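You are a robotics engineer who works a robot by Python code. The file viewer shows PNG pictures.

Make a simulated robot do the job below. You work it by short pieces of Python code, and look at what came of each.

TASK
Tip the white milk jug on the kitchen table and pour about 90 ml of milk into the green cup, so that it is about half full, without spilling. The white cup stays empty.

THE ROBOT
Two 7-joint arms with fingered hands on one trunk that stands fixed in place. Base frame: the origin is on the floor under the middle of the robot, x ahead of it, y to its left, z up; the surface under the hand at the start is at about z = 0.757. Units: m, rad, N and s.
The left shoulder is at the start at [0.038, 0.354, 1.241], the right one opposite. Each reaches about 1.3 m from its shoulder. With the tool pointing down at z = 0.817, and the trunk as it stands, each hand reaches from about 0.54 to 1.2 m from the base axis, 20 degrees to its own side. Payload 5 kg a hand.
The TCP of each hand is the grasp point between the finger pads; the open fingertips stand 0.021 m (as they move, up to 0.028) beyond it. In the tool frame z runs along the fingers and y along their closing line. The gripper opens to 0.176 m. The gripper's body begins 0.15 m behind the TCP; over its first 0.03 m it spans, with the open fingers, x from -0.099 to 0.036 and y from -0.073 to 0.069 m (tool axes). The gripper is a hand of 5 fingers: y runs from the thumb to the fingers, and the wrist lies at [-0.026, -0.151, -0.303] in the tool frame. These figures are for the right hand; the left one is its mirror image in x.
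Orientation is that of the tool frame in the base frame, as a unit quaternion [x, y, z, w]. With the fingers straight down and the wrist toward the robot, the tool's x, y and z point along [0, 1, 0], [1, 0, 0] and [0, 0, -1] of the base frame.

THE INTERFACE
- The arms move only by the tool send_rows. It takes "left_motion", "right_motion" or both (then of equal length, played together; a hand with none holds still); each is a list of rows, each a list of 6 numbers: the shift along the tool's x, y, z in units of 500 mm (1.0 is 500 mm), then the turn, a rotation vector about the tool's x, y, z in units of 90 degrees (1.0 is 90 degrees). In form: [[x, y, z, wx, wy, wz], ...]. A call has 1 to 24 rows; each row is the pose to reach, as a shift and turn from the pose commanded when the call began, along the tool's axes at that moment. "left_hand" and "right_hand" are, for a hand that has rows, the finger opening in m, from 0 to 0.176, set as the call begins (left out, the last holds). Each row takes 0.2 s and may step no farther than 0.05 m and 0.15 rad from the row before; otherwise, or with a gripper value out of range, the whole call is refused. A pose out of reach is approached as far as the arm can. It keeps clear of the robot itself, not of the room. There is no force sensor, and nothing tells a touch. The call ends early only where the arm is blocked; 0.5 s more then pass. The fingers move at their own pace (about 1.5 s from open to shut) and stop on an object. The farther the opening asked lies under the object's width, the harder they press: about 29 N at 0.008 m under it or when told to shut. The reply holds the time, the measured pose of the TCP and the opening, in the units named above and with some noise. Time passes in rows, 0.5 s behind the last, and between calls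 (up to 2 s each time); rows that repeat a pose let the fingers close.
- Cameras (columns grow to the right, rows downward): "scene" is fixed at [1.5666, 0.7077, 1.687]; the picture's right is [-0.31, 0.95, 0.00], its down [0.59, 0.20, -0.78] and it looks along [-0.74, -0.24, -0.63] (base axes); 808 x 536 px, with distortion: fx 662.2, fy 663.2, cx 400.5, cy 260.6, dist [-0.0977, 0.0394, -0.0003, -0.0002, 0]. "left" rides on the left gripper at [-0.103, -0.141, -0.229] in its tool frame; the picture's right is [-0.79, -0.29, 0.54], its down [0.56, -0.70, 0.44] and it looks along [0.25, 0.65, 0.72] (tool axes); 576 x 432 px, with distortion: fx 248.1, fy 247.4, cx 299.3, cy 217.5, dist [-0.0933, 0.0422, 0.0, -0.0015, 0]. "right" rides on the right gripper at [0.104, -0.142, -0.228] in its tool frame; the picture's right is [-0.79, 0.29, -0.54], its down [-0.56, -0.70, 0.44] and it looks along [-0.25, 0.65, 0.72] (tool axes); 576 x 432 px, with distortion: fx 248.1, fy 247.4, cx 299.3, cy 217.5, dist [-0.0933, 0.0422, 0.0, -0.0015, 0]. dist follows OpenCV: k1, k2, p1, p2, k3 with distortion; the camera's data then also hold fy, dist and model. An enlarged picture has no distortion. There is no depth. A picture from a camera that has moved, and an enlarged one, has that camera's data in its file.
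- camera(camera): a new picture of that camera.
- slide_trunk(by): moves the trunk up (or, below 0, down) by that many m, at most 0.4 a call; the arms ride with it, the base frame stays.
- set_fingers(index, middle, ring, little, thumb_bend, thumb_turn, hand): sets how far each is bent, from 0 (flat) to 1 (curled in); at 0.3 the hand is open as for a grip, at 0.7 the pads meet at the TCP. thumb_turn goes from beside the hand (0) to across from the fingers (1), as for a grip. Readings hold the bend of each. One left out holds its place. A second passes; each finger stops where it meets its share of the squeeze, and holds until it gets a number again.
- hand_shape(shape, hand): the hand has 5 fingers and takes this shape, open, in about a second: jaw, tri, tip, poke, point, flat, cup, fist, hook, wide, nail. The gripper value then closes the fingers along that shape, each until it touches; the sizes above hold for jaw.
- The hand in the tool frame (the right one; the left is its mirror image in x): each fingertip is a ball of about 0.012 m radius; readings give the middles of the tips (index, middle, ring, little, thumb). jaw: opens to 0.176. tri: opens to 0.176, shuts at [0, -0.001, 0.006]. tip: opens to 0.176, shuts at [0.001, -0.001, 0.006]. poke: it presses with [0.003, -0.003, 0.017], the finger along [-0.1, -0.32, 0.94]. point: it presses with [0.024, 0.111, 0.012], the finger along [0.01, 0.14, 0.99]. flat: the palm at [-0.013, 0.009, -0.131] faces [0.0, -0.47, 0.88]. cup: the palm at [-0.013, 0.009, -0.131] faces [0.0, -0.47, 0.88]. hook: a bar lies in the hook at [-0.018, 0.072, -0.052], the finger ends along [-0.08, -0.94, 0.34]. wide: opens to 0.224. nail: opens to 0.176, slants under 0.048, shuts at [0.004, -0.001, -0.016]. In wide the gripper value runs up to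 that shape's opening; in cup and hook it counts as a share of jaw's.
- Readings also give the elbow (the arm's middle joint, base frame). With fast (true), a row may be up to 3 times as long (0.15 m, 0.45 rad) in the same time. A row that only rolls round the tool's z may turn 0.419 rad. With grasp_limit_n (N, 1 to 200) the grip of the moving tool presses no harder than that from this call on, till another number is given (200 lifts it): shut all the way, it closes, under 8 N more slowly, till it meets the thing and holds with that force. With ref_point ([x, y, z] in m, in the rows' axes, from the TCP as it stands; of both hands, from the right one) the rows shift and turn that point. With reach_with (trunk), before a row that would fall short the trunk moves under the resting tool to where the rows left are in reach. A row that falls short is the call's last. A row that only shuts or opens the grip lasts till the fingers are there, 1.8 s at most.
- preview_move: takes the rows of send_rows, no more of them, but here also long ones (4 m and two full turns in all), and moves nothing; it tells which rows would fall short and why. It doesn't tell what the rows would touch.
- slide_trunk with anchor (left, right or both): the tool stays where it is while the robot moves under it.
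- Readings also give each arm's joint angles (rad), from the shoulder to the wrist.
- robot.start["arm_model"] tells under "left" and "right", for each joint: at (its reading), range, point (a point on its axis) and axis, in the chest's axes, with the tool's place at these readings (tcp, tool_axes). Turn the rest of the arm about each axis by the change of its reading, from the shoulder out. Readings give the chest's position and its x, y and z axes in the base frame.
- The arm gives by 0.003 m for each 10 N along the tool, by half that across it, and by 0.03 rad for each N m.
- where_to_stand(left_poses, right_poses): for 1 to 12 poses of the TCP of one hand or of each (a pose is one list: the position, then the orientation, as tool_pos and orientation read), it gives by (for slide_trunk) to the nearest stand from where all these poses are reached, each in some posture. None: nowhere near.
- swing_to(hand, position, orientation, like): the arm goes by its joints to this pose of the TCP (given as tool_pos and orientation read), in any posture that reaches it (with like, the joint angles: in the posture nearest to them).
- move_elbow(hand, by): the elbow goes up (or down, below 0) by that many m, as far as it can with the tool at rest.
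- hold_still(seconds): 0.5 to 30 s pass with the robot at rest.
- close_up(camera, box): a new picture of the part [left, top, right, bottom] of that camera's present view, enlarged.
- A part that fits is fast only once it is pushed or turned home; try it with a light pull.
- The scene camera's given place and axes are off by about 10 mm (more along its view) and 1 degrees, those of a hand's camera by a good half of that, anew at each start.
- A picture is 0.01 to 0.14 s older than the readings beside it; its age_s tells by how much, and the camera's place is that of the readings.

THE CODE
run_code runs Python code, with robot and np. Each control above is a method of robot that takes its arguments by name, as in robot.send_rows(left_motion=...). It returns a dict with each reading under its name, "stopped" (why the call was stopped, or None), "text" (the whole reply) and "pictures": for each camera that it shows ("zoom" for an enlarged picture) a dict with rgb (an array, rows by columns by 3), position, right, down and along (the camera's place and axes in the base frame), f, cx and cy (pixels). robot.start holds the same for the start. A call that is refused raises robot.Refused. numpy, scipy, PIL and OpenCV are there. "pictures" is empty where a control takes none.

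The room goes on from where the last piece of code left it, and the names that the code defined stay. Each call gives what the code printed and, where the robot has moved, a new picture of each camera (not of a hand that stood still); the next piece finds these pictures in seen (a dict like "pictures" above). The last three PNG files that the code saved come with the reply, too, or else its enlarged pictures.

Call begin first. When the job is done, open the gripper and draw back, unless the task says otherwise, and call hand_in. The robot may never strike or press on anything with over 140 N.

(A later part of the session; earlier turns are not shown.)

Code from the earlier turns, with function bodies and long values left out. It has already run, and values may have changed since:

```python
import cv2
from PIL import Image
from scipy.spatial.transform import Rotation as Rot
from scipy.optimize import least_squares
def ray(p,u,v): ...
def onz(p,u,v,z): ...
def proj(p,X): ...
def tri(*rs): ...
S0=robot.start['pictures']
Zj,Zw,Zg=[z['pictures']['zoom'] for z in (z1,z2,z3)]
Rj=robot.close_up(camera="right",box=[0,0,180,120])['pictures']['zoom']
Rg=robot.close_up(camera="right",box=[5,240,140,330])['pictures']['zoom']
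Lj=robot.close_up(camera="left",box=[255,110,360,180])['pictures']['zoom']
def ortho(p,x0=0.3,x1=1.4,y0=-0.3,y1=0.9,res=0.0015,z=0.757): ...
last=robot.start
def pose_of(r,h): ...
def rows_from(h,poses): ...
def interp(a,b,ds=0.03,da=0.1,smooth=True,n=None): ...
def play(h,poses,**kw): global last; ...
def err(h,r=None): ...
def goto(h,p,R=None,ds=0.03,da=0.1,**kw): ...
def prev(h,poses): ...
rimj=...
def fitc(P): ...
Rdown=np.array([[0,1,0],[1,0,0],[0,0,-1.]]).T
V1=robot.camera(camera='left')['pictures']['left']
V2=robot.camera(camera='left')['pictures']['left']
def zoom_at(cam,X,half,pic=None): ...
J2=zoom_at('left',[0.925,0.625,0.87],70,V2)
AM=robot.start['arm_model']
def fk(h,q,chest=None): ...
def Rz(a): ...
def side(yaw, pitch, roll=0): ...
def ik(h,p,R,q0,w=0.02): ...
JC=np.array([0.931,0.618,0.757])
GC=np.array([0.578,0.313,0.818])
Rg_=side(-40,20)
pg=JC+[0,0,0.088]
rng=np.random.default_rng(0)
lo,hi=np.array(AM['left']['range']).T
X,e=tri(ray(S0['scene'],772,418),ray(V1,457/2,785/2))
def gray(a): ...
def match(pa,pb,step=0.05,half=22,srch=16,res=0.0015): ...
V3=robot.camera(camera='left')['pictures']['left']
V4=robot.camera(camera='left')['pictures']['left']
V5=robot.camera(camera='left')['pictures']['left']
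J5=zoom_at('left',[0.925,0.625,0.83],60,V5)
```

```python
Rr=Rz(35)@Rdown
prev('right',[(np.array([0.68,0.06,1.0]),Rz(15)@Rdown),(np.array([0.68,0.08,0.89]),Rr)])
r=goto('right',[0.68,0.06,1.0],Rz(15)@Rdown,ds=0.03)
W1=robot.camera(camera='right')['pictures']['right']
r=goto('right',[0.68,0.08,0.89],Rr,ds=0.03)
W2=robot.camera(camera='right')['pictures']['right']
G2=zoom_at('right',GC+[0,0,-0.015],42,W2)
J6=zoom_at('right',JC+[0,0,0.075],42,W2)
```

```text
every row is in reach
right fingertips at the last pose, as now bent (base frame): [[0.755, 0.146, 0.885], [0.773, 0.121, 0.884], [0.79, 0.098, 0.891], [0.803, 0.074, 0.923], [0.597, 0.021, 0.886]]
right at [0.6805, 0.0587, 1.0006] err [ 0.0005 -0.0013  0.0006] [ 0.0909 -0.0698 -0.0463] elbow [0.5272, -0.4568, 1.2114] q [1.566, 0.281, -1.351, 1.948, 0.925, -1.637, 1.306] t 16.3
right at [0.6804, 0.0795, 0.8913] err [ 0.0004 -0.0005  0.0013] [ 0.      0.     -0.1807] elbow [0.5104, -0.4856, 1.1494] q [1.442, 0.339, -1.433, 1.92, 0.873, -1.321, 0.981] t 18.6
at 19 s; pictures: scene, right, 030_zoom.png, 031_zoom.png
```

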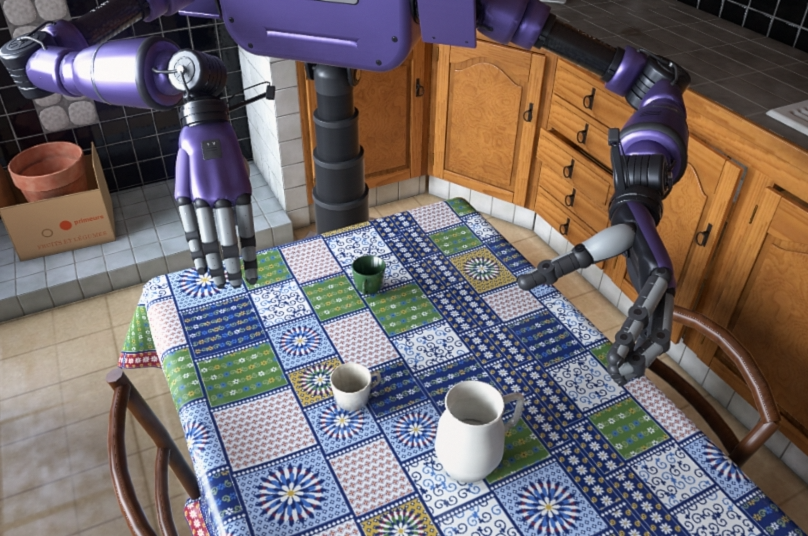

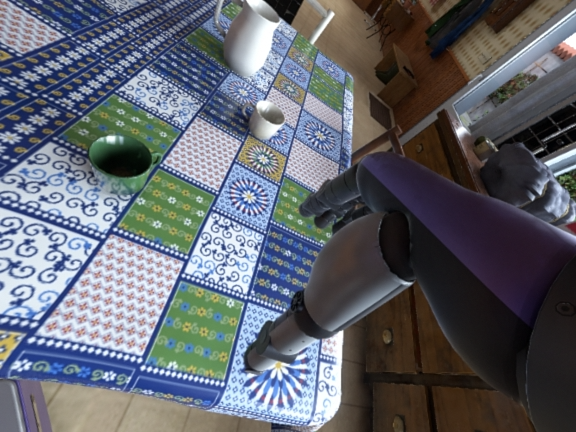

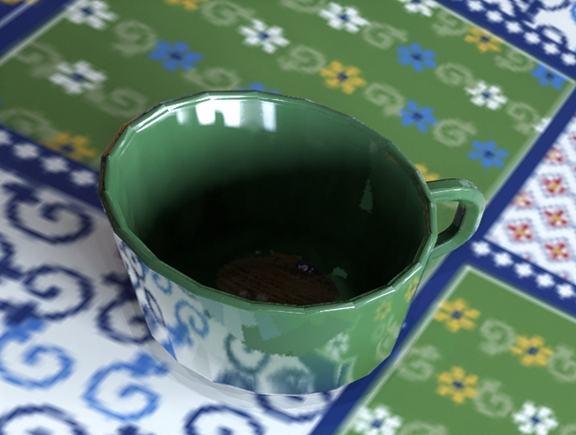

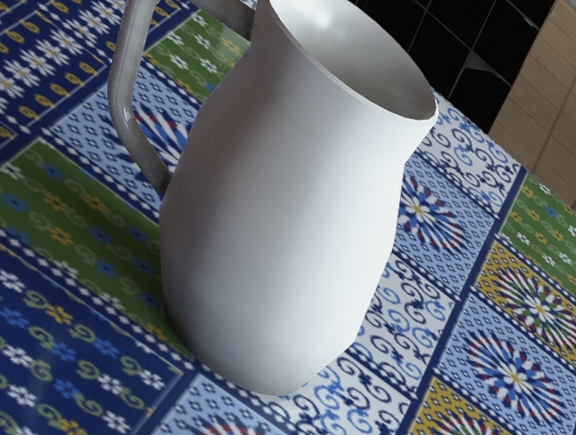

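```python
views={'s':('scene',S0['scene']),'l0':('left',S0['left']),'V1':('left',V1),'V2':('left',V2),'V3':('left',V3),'V4':('left',V4),'V5':('left',V5),'r0':('right',S0['right']),'W1':('right',W1),'W2':('right',W2)}
import itertools
obs=[]
for a,b in itertools.combinations(views,2):
    m=match(views[a][1],views[b][1],step=0.06)
    if len(m)<3: continue
    d=m[:,1]-m[:,0];k=np.linalg.norm(d-np.median(d,0),axis=1)<0.015
    m=m[k]
    obs.append((a,b,m[:,0],m[:,1]))
print([(a,b,len(x)) for a,b,x,y in obs])
def axes(p): 
    M=np.c_[p['right'],p['down'],p['along']];u,s,vt=np.linalg.svd(M);return u@vt
def corr_with(p,x):
    A=axes(p);q=dict(p);A2=A@Rot.from_rotvec(x[3:]).as_matrix()
    q['position']=p['position']+A@x[:3];q['right'],q['down'],q['along']=A2.T
    return q
ci={'scene':0,'left':1,'right':2};vi={k:i for i,k in enumerate(views)}
def remap(v,X,x):
    c,p=views[v];A=axes(p);d=(X-p['position'])@A
    xx=x[6*ci[c]:6*ci[c]+6]+(x[19+6*vi[v]:25+6*vi[v]] if c!='scene' else 0)
    q=corr_with(p,xx);d=d@axes(q).T
    return q['position']+d*((0.757+x[18]-q['position'][2])/d[:,2])[:,None]
sig=np.r_[[0.01]*3,[0.015]*3,[0.005]*3,[0.009]*3,[0.005]*3,[0.009]*3,0.003,np.tile([0.0007]*3+[0.0015]*3,len(views))]
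def res(x):
    return np.concatenate([((remap(a,X,x)-remap(b,Y,x))[:,:2]/0.002).ravel() for a,b,X,Y in obs]+[x/sig])
s=least_squares(res,np.zeros(len(sig)),loss='soft_l1',x_scale=sig)
print(s.x[:18].reshape(3,6),s.x[18],np.std(s.fun[:-len(sig)])*2,'mm');print(s.x[19:].reshape(-1,6))
CAL={c:s.x[6*i:6*i+6] for c,i in ci.items()};TZ=0.757+s.x[18];BX=s.x
def cc(p,c): return corr_with(p,CAL[c])
print('jug rim',tri(ray(cc(Zj,'scene'),380,164),ray(cc(Rj,'right'),191,138),ray(cc(Lj,'left'),226,150),ray(cc(J2,'left'),261,194),ray(cc(J5,'left'),373,156)))
print('green',tri(ray(cc(Zg,'scene'),396,211),ray(cc(Rg,'right'),242,213),ray(cc(G2,'right'),268,202)))
```

```text
[('s', 'l0', 66), ('s', 'V1', 40), ('s', 'V2', 8), ('s', 'V3', 24), ('s', 'V4', 17), ('s', 'V5', 4), ('s', 'r0', 46), ('s', 'W1', 47), ('s', 'W2', 50), ('l0', 'V1', 58), ('l0', 'V2', 18), ('l0', 'V3', 42), ('l0', 'V4', 32), ('l0', 'V5', 13), ('l0', 'r0', 43), ('l0', 'W1', 51), ('l0', 'W2', 59), ('V1', 'V2', 35), ('V1', 'V3', 59), ('V1', 'V4', 45), ('V1', 'V5', 22), ('V1', 'r0', 46), ('V1', 'W1', 54), ('V1', 'W2', 55), ('V2', 'V3', 46), ('V2', 'V4', 43), ('V2', 'V5', 17), ('V2', 'r0', 35), ('V2', 'W1', 34), ('V2', 'W2', 22), ('V3', 'V4', 52), ('V3', 'V5', 26), ('V3', 'r0', 38), ('V3', 'W1', 43), ('V3', 'W2', 40), ('V4', 'V5', 27), ('V4', 'r0', 35), ('V4', 'W1', 34), ('V4', 'W2', 26), ('V5', 'r0', 5), ('V5', 'W1', 10), ('V5', 'W2', 11), ('r0', 'W1', 89), ('r0', 'W2', 77), ('W1', 'W2', 88)]
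[[ 0.0041  0.0118 -0.0025  0.0091 -0.0004 -0.0112]
 [ 0.0078 -0.0009 -0.0018  0.0036  0.0015  0.0048]
 [ 0.0063 -0.0051 -0.0091 -0.009  -0.0046 -0.0073]] -0.0003075279564894504 1.2372182600435737 mm
[[ 0.     -0.      0.     -0.     -0.     -0.    ]
 [-0.0004 -0.0001 -0.0001  0.     -0.001  -0.0004]
 [-0.0002  0.0001 -0.0002  0.0003 -0.0001 -0.0017]
 [ 0.0013  0.0001 -0.0007 -0.0005  0.002   0.0003]
 [-0.0001 -0.0003  0.0008  0.      0.001   0.0007]
 [ 0.0004  0.0003  0.0004 -0.0009 -0.0002  0.0002]
 [-0.0002 -0.0001 -0.0001  0.0012 -0.0012  0.0005]
 [ 0.0001  0.     -0.0003 -0.0016 -0.0019 -0.0002]
 [-0.0004  0.0004 -0.0001  0.0003  0.     -0.0002]
 [ 0.0004 -0.0006  0.0003  0.0006  0.0015  0.0002]]
jug rim (array([0.9286, 0.6193, 0.9053]), [np.float64(0.0023302542362655253), np.float64(0.002836142506401989), np.float64(0.0019910273259604277), np.float64(0.0011702707764233203), np.float64(0.0027316529400320004)])
green (array([0.572 , 0.3142, 0.8164]), [np.float64(0.0004152756695936406), np.float64(0.001414338094043689), np.float64(0.0012542432704757856)])
at 19 s; pictures: none, as the robot has not moved
```

```python
def fit_rim(sets,x0):
    def f(x):
        o=[]
        for p,pts in sets:
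            P=np.array([onz(p,u,v,x[2]) for u,v in pts]);o.append(np.hypot(P[:,0]-x[0],P[:,1]-x[1])-x[3])
        return np.concatenate(o)
    s=least_squares(f,x0);return s.x,np.std(s.fun)
g2=[(99,185),(104,158),(127,124),(165,101),(210,91),(260,91),(310,102),(355,123),(395,153),(424,187),(438,222),(436,250),(420,278),(390,297),(355,307),(310,314),(260,311),(215,298),(170,279),(135,250),(109,215)]
zg=[(294,213),(301,190),(322,169),(355,154),(395,150),(435,154),(470,168),(492,190),(499,213),(492,237),(470,257),(437,270),(398,274),(358,271),(322,257),(300,237)]
rg=[(110,235),(116,205),(137,174),(172,147),(215,127),(260,118),(300,120),(340,134),(365,158),(376,188),(371,222),(350,256),(315,284),(270,303),(222,311),(175,307),(138,290),(116,264)]
cG2,cZg,cRg=cc(G2,'right'),cc(Zg,'scene'),cc(Rg,'right')
print('cup',fit_rim([(cG2,g2),(cZg,zg),(cRg,rg)],[0.572,0.314,0.817,0.035]))
cZj,cRj,cLj,cJ2,cJ5,cJ6=cc(Zj,'scene'),cc(Rj,'right'),cc(Lj,'left'),cc(J2,'left'),cc(J5,'left'),cc(J6,'right')
j2=[(145,180),(153,142),(177,108),(215,88),(260,87),(305,103),(345,133),(371,175),(379,215),(369,255),(343,284),(300,301),(255,301),(210,284),(175,255),(152,220)]
lj=[(157,187),(163,160),(185,124),(220,96),(258,83),(286,89),(296,112),(290,143),(265,178),(230,203),(190,216),(166,208)]
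rj=[(89,113),(98,92),(135,82),(185,89),(235,110),(275,140),(293,168),(288,190),(250,197),(200,191),(145,171),(105,141)]
print('jug',fit_rim([(cZj,rimj),(cJ2,j2),(cLj,lj),(cRj,rj)],[0.929,0.619,0.905,0.044]))
def circ(c,r,R=np.eye(3),n=72):
    a=np.linspace(0,2*np.pi,n+1);return np.array(c)+(np.c_[r*np.cos(a),r*np.sin(a),0*a])@R.T
def draw(p,curves,name=None,col=(255,0,0),scale=1):
    im=np.ascontiguousarray(p['rgb']).copy()
    if scale!=1: im=cv2.resize(im,None,fx=scale,fy=scale,interpolation=cv2.INTER_CUBIC)
    for C in curves:
        uv=(proj(p,C)+0.5)*scale-0.5
        cv2.polylines(im,[np.round(uv*16).astype(np.int32)],False,col,1,cv2.LINE_AA,4)
    if name: Image.fromarray(im).save(name)
    return im
# silhouette -> radius/height: closest approach of rays to the axis
def sil(p,pts,c):
    out=[]
    for u,v in pts:
        o,d=ray(p,u,v);t=(np.array(c[:2])-o[:2])@d[:2]/(d[:2]@d[:2]);X=o+t*d
        out.append((X[2]-TZ,np.hypot(*(X[:2]-c[:2]))))
    return np.array(out)
c=np.array([0.9286,0.6193])
print(sil(cJ6,[(256,10),(254,25),(250,45),(225,78),(200,108),(180,155),(160,205),(161,260),(163,310)],c))
print(sil(cJ6,[(436,120),(420,142),(404,165),(400,205),(396,245),(378,290),(358,340),(330,368)],c))
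Image.fromarray(J6['rgb']).resize((1152,870),Image.LANCZOS).save('j6.png')
```

```text
cup (array([0.5736, 0.3134, 0.8174, 0.0355]), np.float64(0.001114964989178685))
jug (array([0.9307, 0.6205, 0.9051, 0.0442]), np.float64(0.0018157813694903446))
[[ 0.1374  0.0414]
 [ 0.1319  0.0402]
 [ 0.1242  0.0391]
 [ 0.1065  0.0445]
 [ 0.0893  0.0504]
 [ 0.0659  0.0523]
 [ 0.0399  0.0539]
 [ 0.0154  0.0458]
 [-0.0081  0.0373]]
[[0.1478 0.0456]
 [0.1358 0.0433]
 [0.1232 0.0412]
 [0.1076 0.0473]
 [0.0913 0.0536]
 [0.0676 0.0552]
 [0.0395 0.0572]
 [0.017  0.0505]]
at 19 s; pictures: j6.png
```

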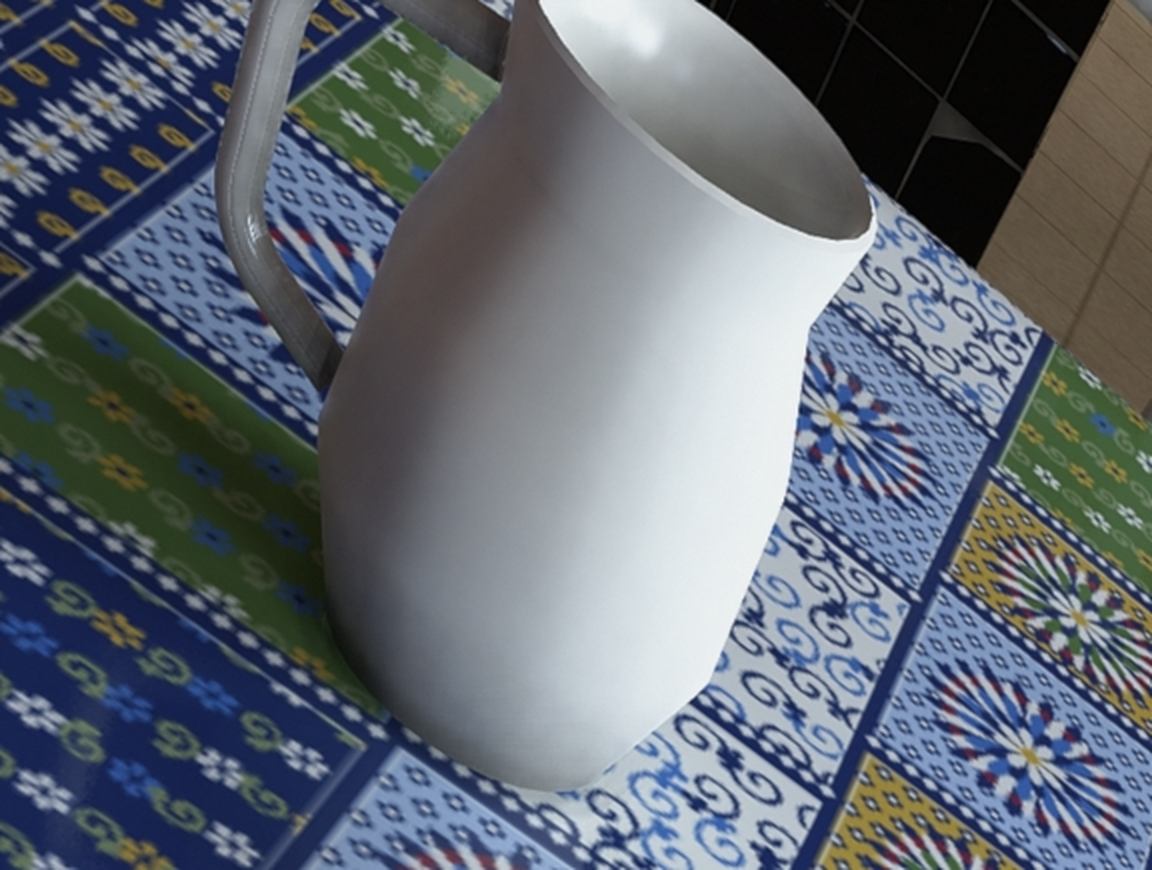

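```python
JC=np.array([0.930,0.620,TZ]);GC=np.array([0.5735,0.3135,0.8174])
ph=np.array([0,0.015,0.04,0.09,0.124,0.1485]);pr=np.array([0.039,0.047,0.0555,0.0515,0.040,0.0442])
def rin(h): return np.interp(h,ph,pr)-0.003
def hit(p,u,v,c,rf,zs):
    o,d=ray(p,u,v)
    for z in zs:
        X=o+d*(z+TZ-o[2])/d[2]
        if np.hypot(*(X[:2]-c[:2]))>rf(z): return z
for p,pts in [(cZj,[(330,229),(355,225),(380,227),(410,237)]),(cJ2,[(275,125),(240,133),(210,151),(190,178),(300,131)])]:
    print([hit(p,u,v,JC,rin,np.arange(0.118,0,-0.0005)) for u,v in pts])
hs=np.arange(0.004,0.1485,0.0005)+0.00025
def vol_tilt(th,rf=rin):
    # volume held at tilt th (deg)
    t=np.radians(th);r=rf(hs)
    k=(hs>0.11)
    lev=np.max(hs[k]*np.cos(t)-r[k]*np.sin(t))
    x=np.clip((hs*np.cos(t)-lev)/np.sin(t)/r,-1,1)
    return np.sum(r*r*(np.arccos(x)-x*np.sqrt(1-x*x)))*0.0005*1e6
for L in (0.03,0.035,0.04,0.045,0.05,0.06): print(L,np.sum(np.pi*rin(hs[hs<L])**2)*0.0005*1e6)
print([(t,round(vol_tilt(t))) for t in range(50,106,3)])
cur=[circ(JC+[0,0,h],r) for h,r in zip(ph,pr)]
a=draw(cZj,cur);b=draw(cJ6,cur);c_=draw(cJ2,cur+[circ(JC+[0,0,0.04],rin(0.04))])
Image.fromarray(np.hstack([a[:435,150:650],b,c_])).save('a.png')
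cur=[circ(GC,0.0355),circ([*GC[:2],TZ+0.008],0.030),circ([*GC[:2],TZ],0.026)]
Image.fromarray(np.hstack([draw(cZg,cur)[:435,150:650],draw(cG2,cur),draw(cRg,cur)])).save('b.png')
```

```text
[np.float64(0.040499999999999925), np.float64(0.04299999999999993), np.float64(0.04399999999999993), np.float64(0.04399999999999993)]
[np.float64(0.041999999999999926), np.float64(0.038999999999999924), np.float64(0.039499999999999924), np.float64(0.04299999999999993), np.float64(0.03649999999999992)]
0.03 160.5940712509035
0.035 199.78922404548652
0.04 241.6974562557097
0.045 284.66349844801294
0.05 326.9748327313081
0.06 409.653483763857
[(50, 664), (53, 621), (56, 573), (59, 521), (62, 465), (65, 407), (68, 350), (71, 294), (74, 241), (77, 192), (80, 145), (83, 113), (86, 85), (89, 60), (92, 39), (95, 24), (98, 13), (101, 7), (104, 5)]
at 19 s; pictures: a.png, b.png
```

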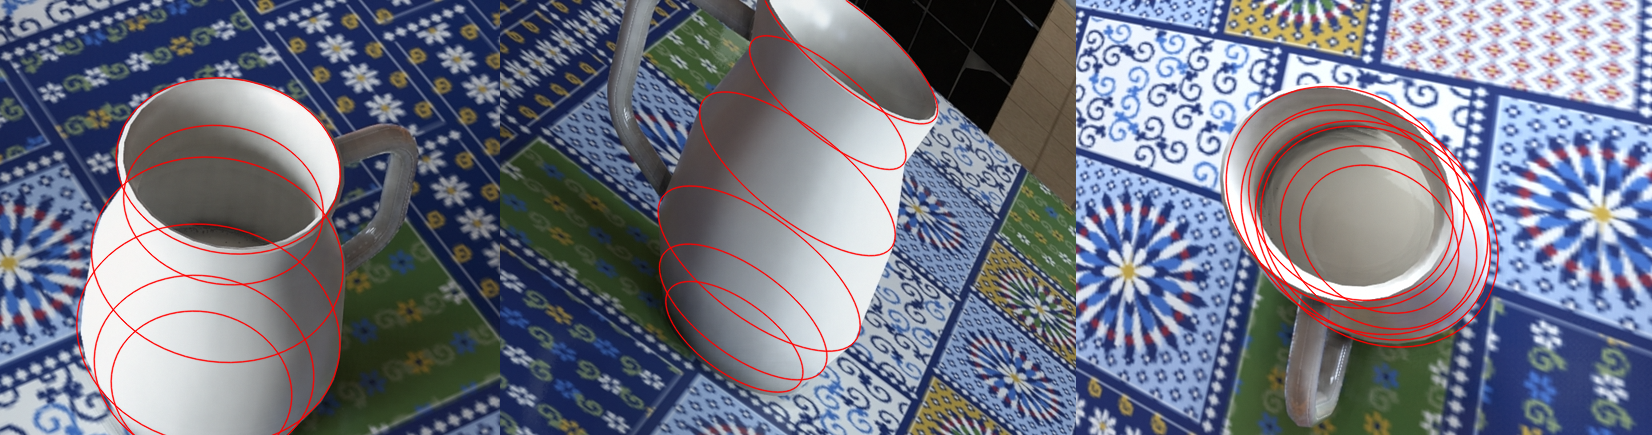

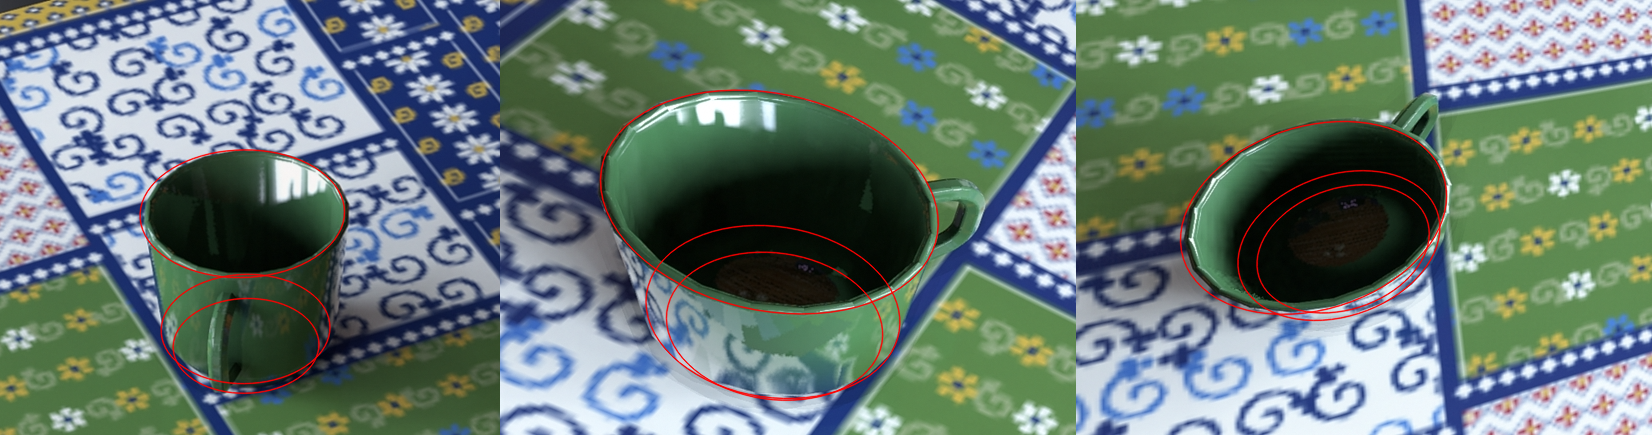

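```python
def enh(a,box,lo,hi,s=3):
    a=a[box[1]:box[3],box[0]:box[2]].astype(float)
    a=np.clip((a-lo)/(hi-lo),0,1)*255
    return cv2.resize(a.astype(np.uint8),None,fx=s,fy=s,interpolation=cv2.INTER_CUBIC)
Image.fromarray(enh(J2['rgb'],(140,80,390,310),60,200,4)).save('a.png')
Image.fromarray(enh(Zj['rgb'],(260,70,500,260),20,160,4)).save('b.png')
Image.fromarray(np.hstack([enh(V3['rgb'],(330,220,460,340),30,220,5),enh(V4['rgb'],(330,220,460,340),30,220,5)])).save('c.png')
```

```text
at 19 s; pictures: a.png, b.png, c.png
```

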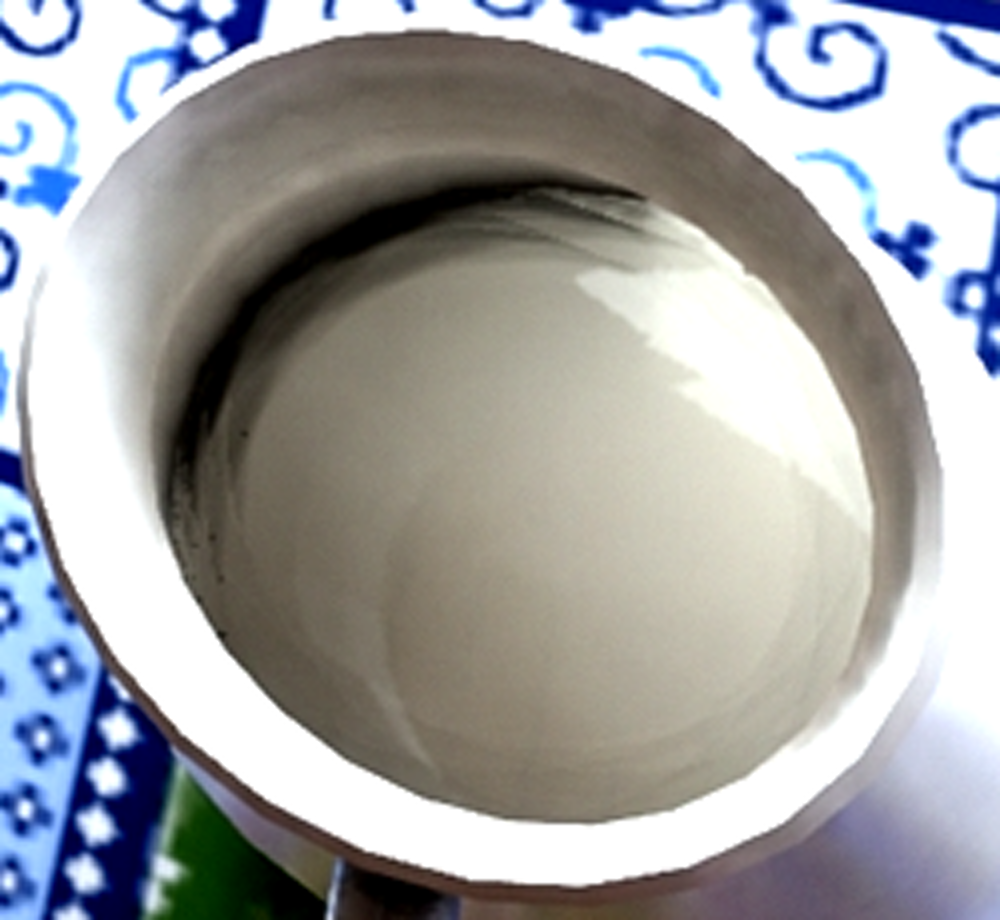

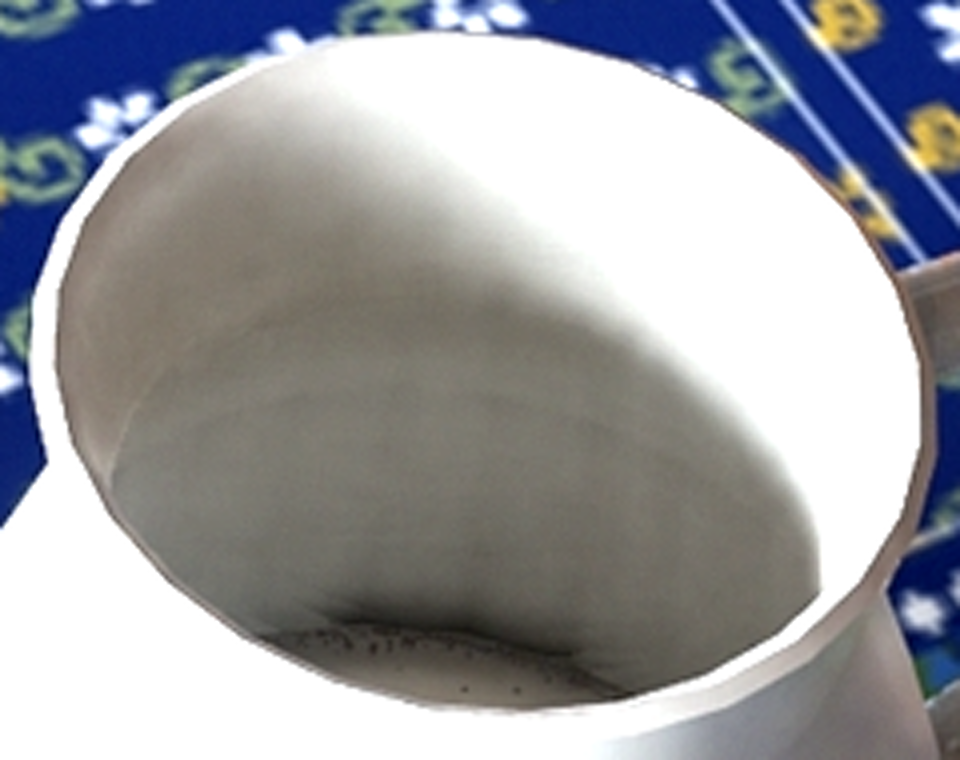

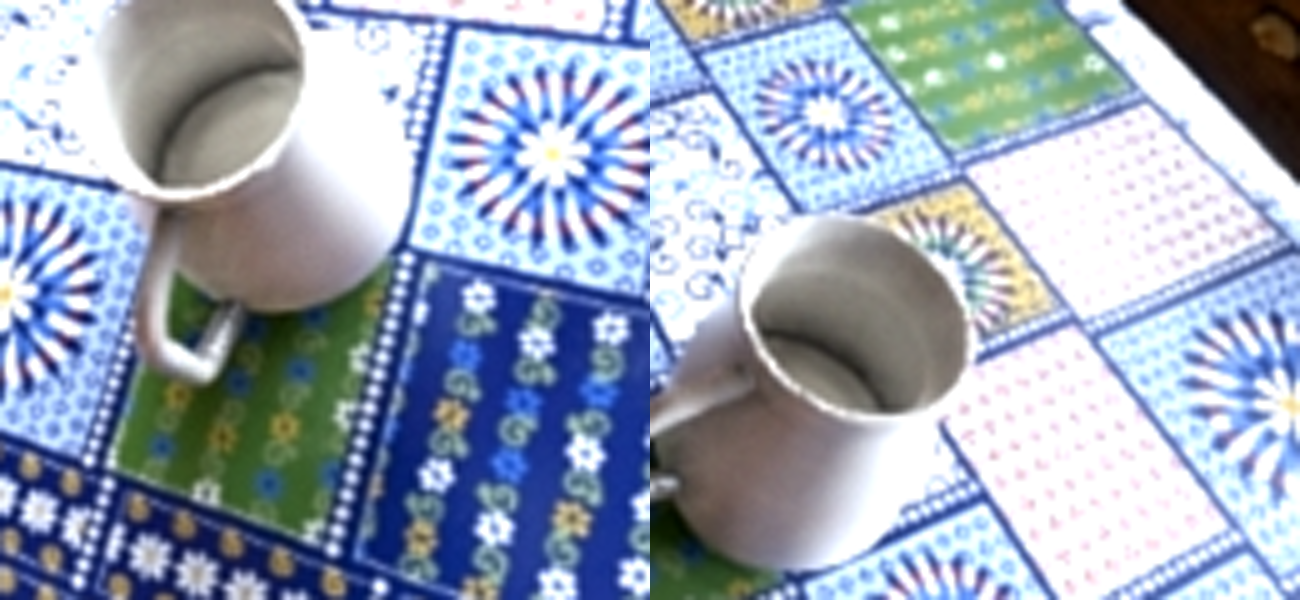

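```python
GY,GP=-42,20
Rgr=side(GY,GP);fw=Rz(GY)@np.array([1,0,0.])
pgr=JC+np.array([0,0,0.086])+0.002*fw
# jug frame (origin base centre, base axes at grasp) in the tool
Jt_R=Rgr.T;Jt_p=Rgr.T@(JC-pgr)
def tool_from_jug(pj,Rj): 
    R=Rj@Jt_R.T;return pj-R@Jt_p,R
def pour_pose(lip,uyaw,th,beta):
    dy=GY-beta  # pour direction in the jug frame
    lipj=Rz(dy)@np.array([0.0442,0,0.1485])
    ax=Rz(uyaw)@np.array([0,1,0.])
    Rj=Rot.from_rotvec(ax*np.radians(th)).as_matrix()@Rz(uyaw-dy)
    return tool_from_jug(np.array(lip)-Rj@lipj,Rj)
import copy
base=last
for up in (0,0.15,0.25):
  last=dict(base);last['chest position']=list(np.array(base['chest position'])+[0,0,up])
  qg,e=ik('left',pgr,Rgr,np.array(base['left_joint angles']));print('up',up,'grasp',qg,round(e,3),fk('left',qg)[2][3])
  for uy,beta in [(-90,35),(-105,35),(-120,35),(-105,45),(-120,45)]:
    q=qg
    for th in (0,40,60,82):
        p,R=pour_pose(GC+[0,0,0.025+0.15*(1-th/82)],uy,th,beta);q,e=ik('left',p,R,q)
        if th in(0,82): print('  ',uy,beta,th,q.round(2),round(e,3),'elbow',fk('left',q)[2][3].round(2),'wrist',fk('left',q)[2][5].round(2))
last=base
```

```text
up 0 grasp [ 0.2577  0.8161 -0.1139  1.5786  0.7588 -0.386   1.4266] 0.0 [0.1372 0.7149 0.9064]
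   -90 35 0 [-0.94  1.4   0.32  2.49  2.49  0.58 -0.01] 0.154 elbow [-0.01  0.85  1.17] wrist [0.28 0.52 1.  ]
   -90 35 82 [-1.13  2.46  0.22  2.49  2.84  1.74 -0.71] 0.902 elbow [0.42 0.66 1.35] wrist [0.31 0.39 0.99]
   -105 35 0 [-0.08  1.73 -0.58  2.37  1.99  0.46  0.64] 0.001 elbow [0.08 0.85 1.29] wrist [0.33 0.58 1.02]
   -105 35 82 [-1.02  2.4   0.09  2.49  2.63  1.52 -0.76] 0.605 elbow [0.38 0.69 1.38] wrist [0.32 0.43 1.  ]
   -120 35 0 [-0.21  0.74  0.3   2.18  1.63 -0.85  0.6 ] 0.0 elbow [-0.03  0.7   0.88] wrist [0.41 0.63 1.02]
   -120 35 82 [-0.27  0.65  0.14  2.49  0.52 -0.78  0.08] 0.192 elbow [-0.06  0.66  0.86] wrist [0.33 0.49 1.04]
   -105 45 0 [-0.99  1.41  0.42  2.48  2.58  0.49 -0.07] 0.002 elbow [-0.    0.85  1.18] wrist [0.29 0.53 1.02]
   -105 45 82 [-1.13  2.55  0.03  2.49  2.55  1.85 -0.62] 0.428 elbow [0.44 0.63 1.35] wrist [0.29 0.43 0.97]
   -120 45 0 [-0.01  1.68 -0.57  2.3   1.78  0.31  0.83] 0.001 elbow [0.07 0.85 1.27] wrist [0.36 0.59 1.02]
   -120 45 82 [-0.96  2.13  0.04  2.49  2.25  1.32 -0.87] 0.057 elbow [0.29 0.78 1.34] wrist [0.29 0.48 0.99]
up 0.15 grasp [ 0.2974  0.7975 -0.3557  1.3208  0.8063 -0.0754  1.3929] 0.001 [0.1511 0.7024 1.0477]
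   -90 35 0 [-0.09  1.36 -0.78  2.29  2.14  0.71  0.2 ] 0.001 elbow [0.04 0.84 1.25] wrist [0.27 0.51 1.02]
   -90 35 82 [ 0.24  0.99 -1.09  2.41  2.44  1.49 -1.72] 0.0 elbow [0.1  0.75 1.1 ] wrist [0.27 0.32 1.05]
   -105 35 0 [-0.17  1.37 -0.57  2.15  1.72  0.33  0.62] 0.001 elbow [0.04 0.84 1.27] wrist [0.33 0.58 1.02]
   -105 35 82 [ 0.18  1.16 -0.99  2.39  2.47  1.11 -1.66] 0.0 elbow [0.08 0.8  1.17] wrist [0.28 0.4  1.05]
   -120 35 0 [ 0.22  1.38 -0.85  1.98  0.51  0.29  1.83] 0.0 elbow [0.08 0.84 1.27] wrist [0.41 0.63 1.02]
   -120 35 82 [-0.26  1.07 -0.38  2.32 -0.48 -0.56  1.17] 0.0 elbow [-0.01  0.78  1.14] wrist [0.31 0.47 1.05]
   -105 45 0 [-0.05  1.37 -0.77  2.24  2.07  0.58  0.28] 0.001 elbow [0.05 0.84 1.26] wrist [0.29 0.53 1.02]
   -105 45 82 [ 0.1   1.12 -1.02  2.32  2.15  1.13 -1.46] 0.0 elbow [0.06 0.79 1.15] wrist [0.26 0.4  1.  ]
   -120 45 0 [-0.31  1.22 -0.28  2.09  0.84  0.09  1.42] 0.0 elbow [0.   0.82 1.21] wrist [0.36 0.59 1.02]
   -120 45 82 [-0.46  0.62 -0.06  2.25 -0.25 -0.22  0.63] 0.0 elbow [-0.14  0.64  1.02] wrist [0.29 0.47 1.  ]
up 0.25 grasp [ 0.3904  0.7484 -0.5592  1.0662  0.5943  0.1447  1.6412] 0.001 [0.1859 0.6795 1.1386]
   -90 35 0 [-0.05  1.2  -0.89  2.09  1.93  0.67  0.31] 0.001 elbow [0.03 0.81 1.28] wrist [0.27 0.51 1.02]
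   -90 35 82 [ 0.21  0.94 -1.17  2.21  2.32  1.41 -1.57] 0.0 elbow [0.1  0.74 1.17] wrist [0.27 0.32 1.05]
   -105 35 0 [-0.34  0.99 -0.3   1.96  0.55  0.11  1.53] 0.0 elbow [-0.04  0.77  1.22] wrist [0.33 0.58 1.02]
   -105 35 82 [-0.42  0.52 -0.23  2.19 -0.61 -0.54  0.86] 0.0 elbow [-0.14  0.6   1.09] wrist [0.28 0.4  1.05]
   -120 35 0 [ 0.21  1.23 -0.92  1.79  0.41  0.37  1.82] 0.0 elbow [0.09 0.81 1.3 ] wrist [0.41 0.63 1.02]
   -120 35 82 [-0.31  0.85 -0.35  2.13 -0.6  -0.37  1.1 ] 0.0 elbow [-0.06  0.72  1.16] wrist [0.31 0.47 1.05]
   -105 45 0 [-0.47  0.72 -0.1   2.04  0.41 -0.07  1.5 ] 0.0 elbow [-0.12  0.68  1.15] wrist [0.29 0.53 1.02]
   -105 45 82 [-0.5   0.17 -0.01  2.1  -0.66 -0.14  0.7 ] 0.0 elbow [-0.2   0.44  1.06] wrist [0.26 0.4  1.  ]
   -120 45 0 [-0.16  1.11 -0.51  1.9   0.59  0.2   1.56] 0.0 elbow [0.01 0.79 1.25] wrist [0.36 0.59 1.02]
   -120 45 82 [-0.44  0.49 -0.08  2.04 -0.39 -0.03  0.66] 0.0 elbow [-0.15  0.59  1.09] wrist [0.29 0.47 1.  ]
at 19 s; pictures: none, as the robot has not moved
```

```python
r=robot.slide_trunk(by=0.22,anchor='both');last=r;print(r['text']);print(err('left'),err('right'))
```

```text
time_s: 22.6
left_tool_pos: [0.8007, 0.7309, 1.0018]
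left_orientation: [0.28, 0.771, -0.196, 0.537]
left_opening: 0.176
left_shape: jaw
left_bend: [0.3, 0.3, 0.3, 0.3, 0.3, 0.97]
left_fingertips: [[-0.0113, 0.1002, 0.0061], [0.0188, 0.1004, 0.007], [0.0481, 0.1007, 0.0], [0.0748, 0.0978, -0.0318], [0.0012, -0.1011, 0.0037]]
left_joint angles: [-0.157, 1.049, -0.065, 1.571, 0.787, -0.047, 1.611]
left_elbow: [0.0163, 0.7852, 1.2081]
right_tool_pos: [0.6815, 0.0806, 0.8895]
right_orientation: [0.463, 0.886, 0.0, 0.0]
right_opening: 0.1758
right_shape: jaw
right_bend: [0.3, 0.3, 0.3, 0.3, 0.3, 0.97]
right_fingertips: [[0.0109, 0.0999, 0.0061], [-0.0184, 0.1002, 0.0073], [-0.0484, 0.101, 0.0001], [-0.0758, 0.0972, -0.0324], [0.0005, -0.1008, 0.0043]]
right_joint angles: [1.159, 0.321, -1.613, 1.738, 0.599, -1.068, 1.005]
right_elbow: [0.4631, -0.4758, 1.2649]
trunk travel left (down, up): [-0.62, 0.181]
chest position: [0.0225, 0.0003, 1.4606]
chest axes: [[0.9998, 0.0, -0.0212], [0.0, 1.0, -0.0002], [0.0212, 0.0002, 0.9998]]
(array([0.0007, 0.0009, 0.0018]), array([0.097 , 0.2505, 0.0209])) (array([ 0.0015,  0.0006, -0.0005]), array([ 0.    ,  0.    , -0.1807]))
at 23 s; pictures: scene
```

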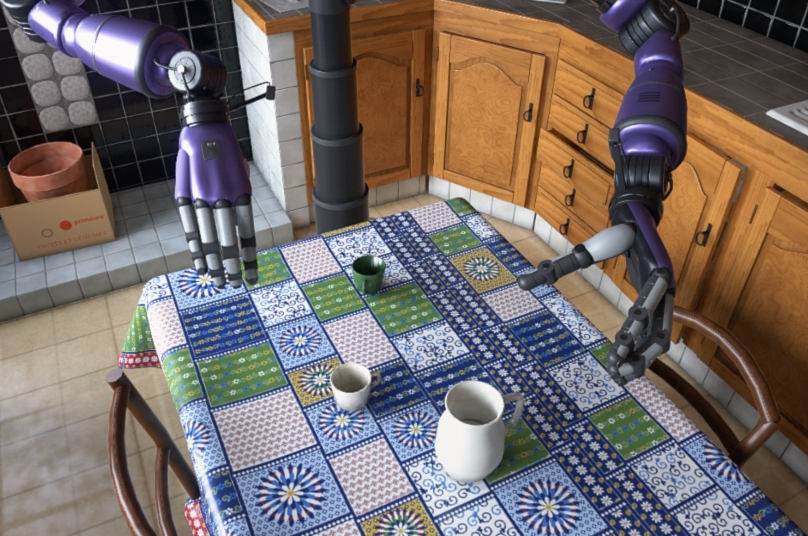

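```python
UY,BETA=-105,40
P0=pour_pose(GC+[0,0,0.23],UY,0,BETA)
seq=[P0]+[pour_pose(GC+[0,0,0.085+0.145*(1-th/82)],UY,th,BETA) for th in (20,40,60,82)]
prev('left',seq)
r=goto('left',*P0,ds=0.04)
for th0,th1 in [(0,40),(40,65),(65,82)]:
    ps=[pour_pose(GC+[0,0,0.085+0.145*(1-th/82)],UY,th,BETA) for th in np.linspace(th0,th1,9)[1:]]
    r=play('left',ps);print(th1,err('left'),r['left_joint angles'],r['left_elbow'],r['time_s'])
```

```text
every row is in reach
left fingertips at the last pose, as now bent (base frame): [[0.673, 0.357, 0.995], [0.674, 0.387, 0.998], [0.672, 0.415, 1.008], [0.65, 0.439, 1.034], [0.518, 0.39, 0.87]]
left at [0.5851, 0.3538, 0.9892] err [-0.0007 -0.0006  0.0043] [-0.0495  0.2033  0.0749] elbow [-0.1063, 0.7358, 1.1631] q [-0.513, 0.876, -0.047, 2.145, 0.648, -0.124, 1.412] t 26.5
40 (array([-0.0008,  0.0005,  0.0016]), array([ 0.149 , -0.0785,  0.0194])) [-0.51, 0.691, 0.016, 2.267, 0.155, -0.424, 1.086] [-0.1344, 0.67, 1.1092] 28.5
65 (array([ 0.0008, -0.0007,  0.0035]), array([-0.14  ,  0.0365,  0.1037])) [-0.49, 0.56, -0.059, 2.321, -0.209, -0.527, 0.859] [-0.1478, 0.6187, 1.0699] 30.7
82 (array([-0.0009, -0.0013,  0.0011]), array([ 0.234 ,  0.0424, -0.0408])) [-0.489, 0.456, -0.143, 2.309, -0.518, -0.531, 0.721] [-0.1609, 0.5709, 1.049] 33.6
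at 34 s; pictures: scene, left
```

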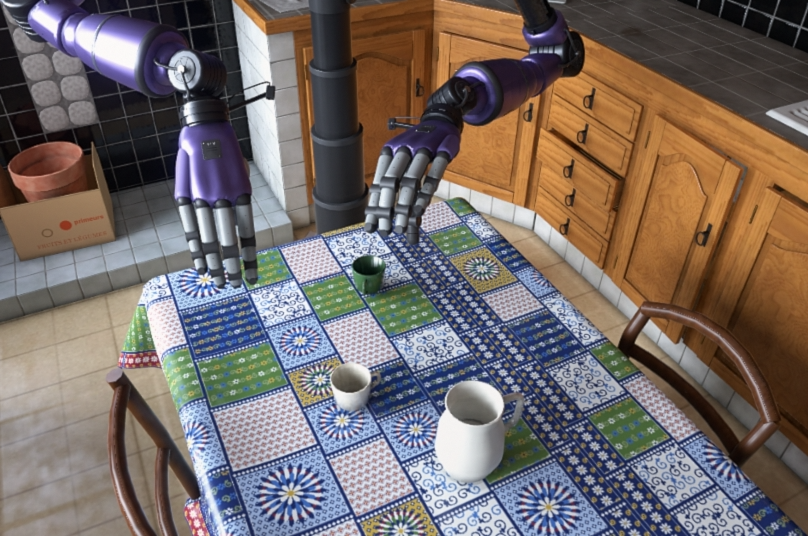

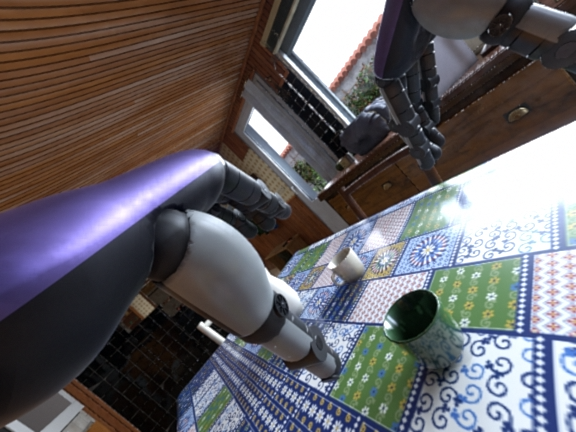

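```python
V6=robot.camera(camera='left')['pictures']['left']
G3=zoom_at('left',GC+[0,0,-0.03],50,V6);cG3=cc(G3,'left')
cur=[circ(GC,0.0355),circ([*GC[:2],TZ+0.008],0.030),circ([*GC[:2],TZ],0.026)]
draw(cG3,cur,'a.png',scale=2)
ps=[pour_pose(GC+[0,0,0.085+0.145*(1-th/82)],UY,th,BETA) for th in np.linspace(82,0,20)[1:]]
r=play('left',ps)
r=goto('left',pgr-0.15*fw+[0,0,0.12],Rgr,ds=0.04)
r=goto('left',pgr-0.14*fw+[0,0,0.02],Rgr,ds=0.02)
```

```text
left at [0.8203, 0.7189, 0.9645] err [ 0.0003 -0.0001  0.0018] [0.1169 0.2625 0.1237] elbow [0.0564, 0.7909, 1.2152] q [-0.005, 1.079, -0.297, 1.463, 0.922, 0.059, 1.513] t 42.4
left at [0.8269, 0.7115, 0.8644] err [-0.0005 -0.0008  0.0017] [ 0.1313  0.1165 -0.0312] elbow [0.0957, 0.7607, 1.1839] q [0.157, 0.993, -0.553, 1.236, 0.824, 0.229, 1.595] t 44.6
at 45 s; pictures: scene, left, a.png
```

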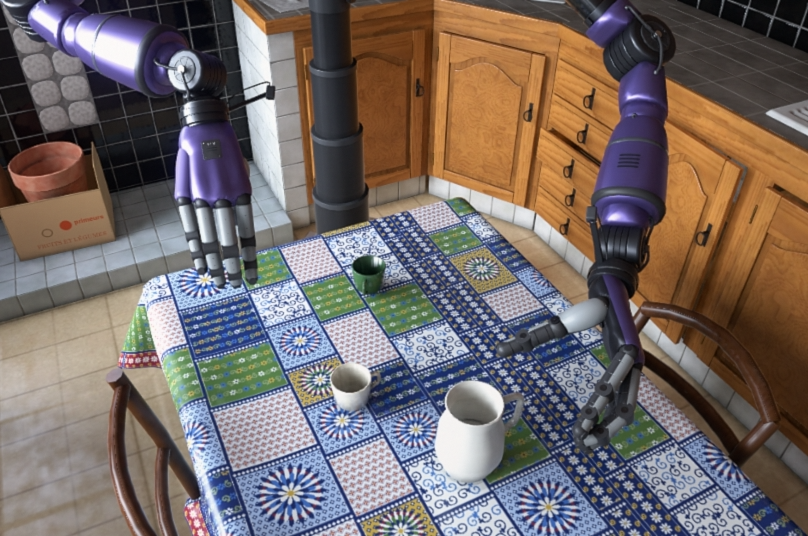

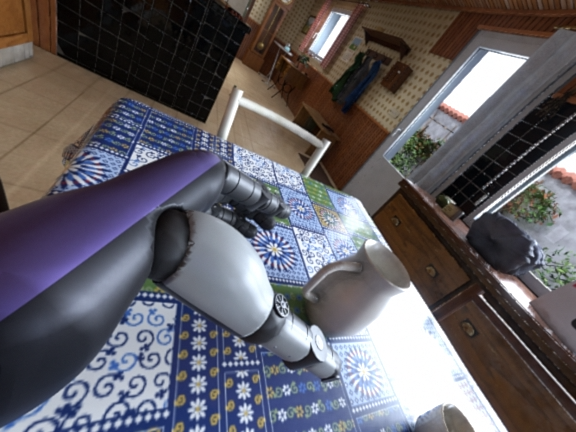

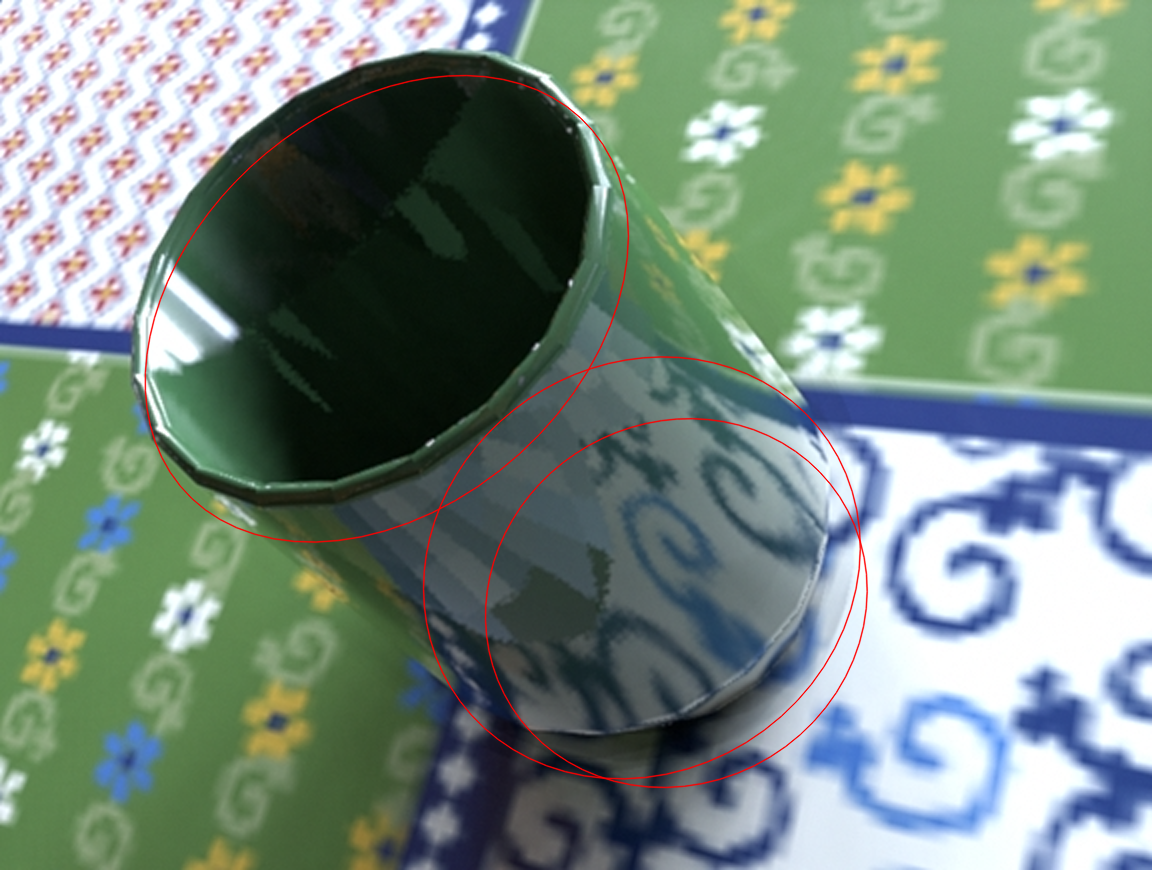

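```python
V7=robot.camera(camera='left')['pictures']['left']
J7=zoom_at('left',JC+[0,0,0.085],62,V7)
W3=robot.camera(camera='right')['pictures']['right']
def add_views(new):
    for k,v in new.items():
        for a in list(views):
            m=match(views[a][1],v[1],step=0.05)
            if len(m)<3: continue
            d=m[:,1]-m[:,0];kk=np.linalg.norm(d-np.median(d,0),axis=1)<0.015
            obs.append((a,k,m[kk,0],m[kk,1]))
        views[k]=v;vi[k]=len(vi)
        print(k,sum(len(o[2]) for o in obs if o[1]==k))
add_views({'V6':('left',V6),'V7':('left',V7),'W3':('right',W3)})
g3=[(u/2,v/2) for u,v in [(132,360),(150,260),(205,180),(280,105),(360,62),(440,48),(510,60),(570,98),(603,150),(613,220),(590,305),(540,380),(480,435),(410,480),(335,504),(255,503),(190,480),(148,430)]]
rimobs=[('W2',G2,g2,0),('s',Zg,zg,0),('r0',Rg,rg,0),('V6',G3,g3,0),('s',Zj,rimj,1),('V2',J2,j2,1),('l0',Lj,lj,1),('r0',Rj,rj,1)]
def bundle():
    global CAL,TZ,BX,GC,JC,RIM
    nv=len(views)
    sig=np.r_[[0.01]*3,[0.015]*3,[0.005]*3,[0.009]*3,[0.005]*3,[0.009]*3,0.003,np.tile([0.0007]*3+[0.0015]*3,nv)]
    rim0=np.array([[0.5735,0.3135,0.8174,0.0355],[0.93,0.62,0.905,0.0442]])
    dirs=[np.array([ray(p,u,v)[1] for u,v in pts])@axes(p) for k,p,pts,w in rimobs]
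    def res(xx):
        x=xx[:len(sig)];rm=rim0+xx[len(sig):].reshape(2,4)
        o=[((remap(a,X,x)-remap(b,Y,x))[:,:2]/0.003).ravel() for a,b,X,Y in obs]
        for (k,p,pts,w),d in zip(rimobs,dirs):
            c=views[k][0];q=corr_with(p,x[6*ci[c]:6*ci[c]+6]+(x[19+6*vi[k]:25+6*vi[k]] if c!='scene' else 0))
            dd=d@axes(q).T;P=q['position']+dd*((rm[w,2]-q['position'][2])/dd[:,2])[:,None]
            o.append((np.hypot(P[:,0]-rm[w,0],P[:,1]-rm[w,1])-rm[w,3])/0.001)
        return np.concatenate(o+[x/sig])
    s=least_squares(res,np.zeros(len(sig)+8),loss='soft_l1',x_scale=np.r_[sig,[0.005]*8])
    BX=s.x;CAL={c:s.x[6*i:6*i+6] for c,i in ci.items()};TZ=0.757+s.x[18];RIM=rim0+s.x[-8:].reshape(2,4)
    print(s.x[:18].reshape(3,6),TZ,RIM,s.x[19:-8].reshape(-1,6),sep='\n')
    GC=RIM[0,:3].copy();JC=np.r_[RIM[1,:2],TZ]
bundle()
cur=[circ(JC+[0,0,h],r) for h,r in zip(ph,pr)]
draw(cc(J7,'left'),cur,'a.png',scale=2)
cur=[circ(GC,RIM[0,3]),circ([*GC[:2],TZ+0.008],0.029),circ([*GC[:2],TZ],0.022)]
Image.fromarray(np.hstack([draw(cc(Zg,'scene'),cur)[:435,150:650],draw(cc(G2,'right'),cur),draw(cc(G3,'left'),cur)])).save('b.png')
```

```text
V6 216
V7 62
W3 837
[[ 0.0017  0.009  -0.0036  0.0096 -0.0002 -0.0132]
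 [ 0.0082 -0.0008 -0.0056  0.0041  0.0012  0.0025]
 [ 0.0081 -0.004  -0.0126 -0.0083 -0.0037 -0.0089]]
0.7588713688600509
[[0.572  0.3114 0.8201 0.0356]
 [0.9283 0.6186 0.9078 0.0441]]
[[-0.     -0.     -0.      0.     -0.     -0.    ]
 [-0.0002 -0.0002 -0.0004 -0.0003 -0.0005 -0.0001]
 [-0.0001 -0.0001 -0.0002  0.0001  0.     -0.0015]
 [ 0.0012 -0.     -0.0005 -0.0006  0.0016  0.    ]
 [-0.0001 -0.0003  0.0009  0.0001  0.0008  0.0005]
 [ 0.0004  0.0005  0.0005 -0.001  -0.0001  0.0003]
 [ 0.     -0.      0.0002  0.0015 -0.0006  0.0007]
 [-0.0002  0.0001 -0.     -0.001  -0.0007 -0.0004]
 [-0.0001  0.0005  0.0001  0.0002 -0.0001 -0.0004]
 [ 0.0001 -0.0004 -0.0001  0.0001  0.0005  0.0003]
 [-0.0002  0.0005 -0.0001 -0.0001  0.0002 -0.0007]
 [-0.0003 -0.0002 -0.0001  0.0008 -0.0012  0.0005]
 [ 0.0003 -0.0003  0.      0.0004  0.0001  0.0004]]
at 45 s; pictures: a.png, b.png
```

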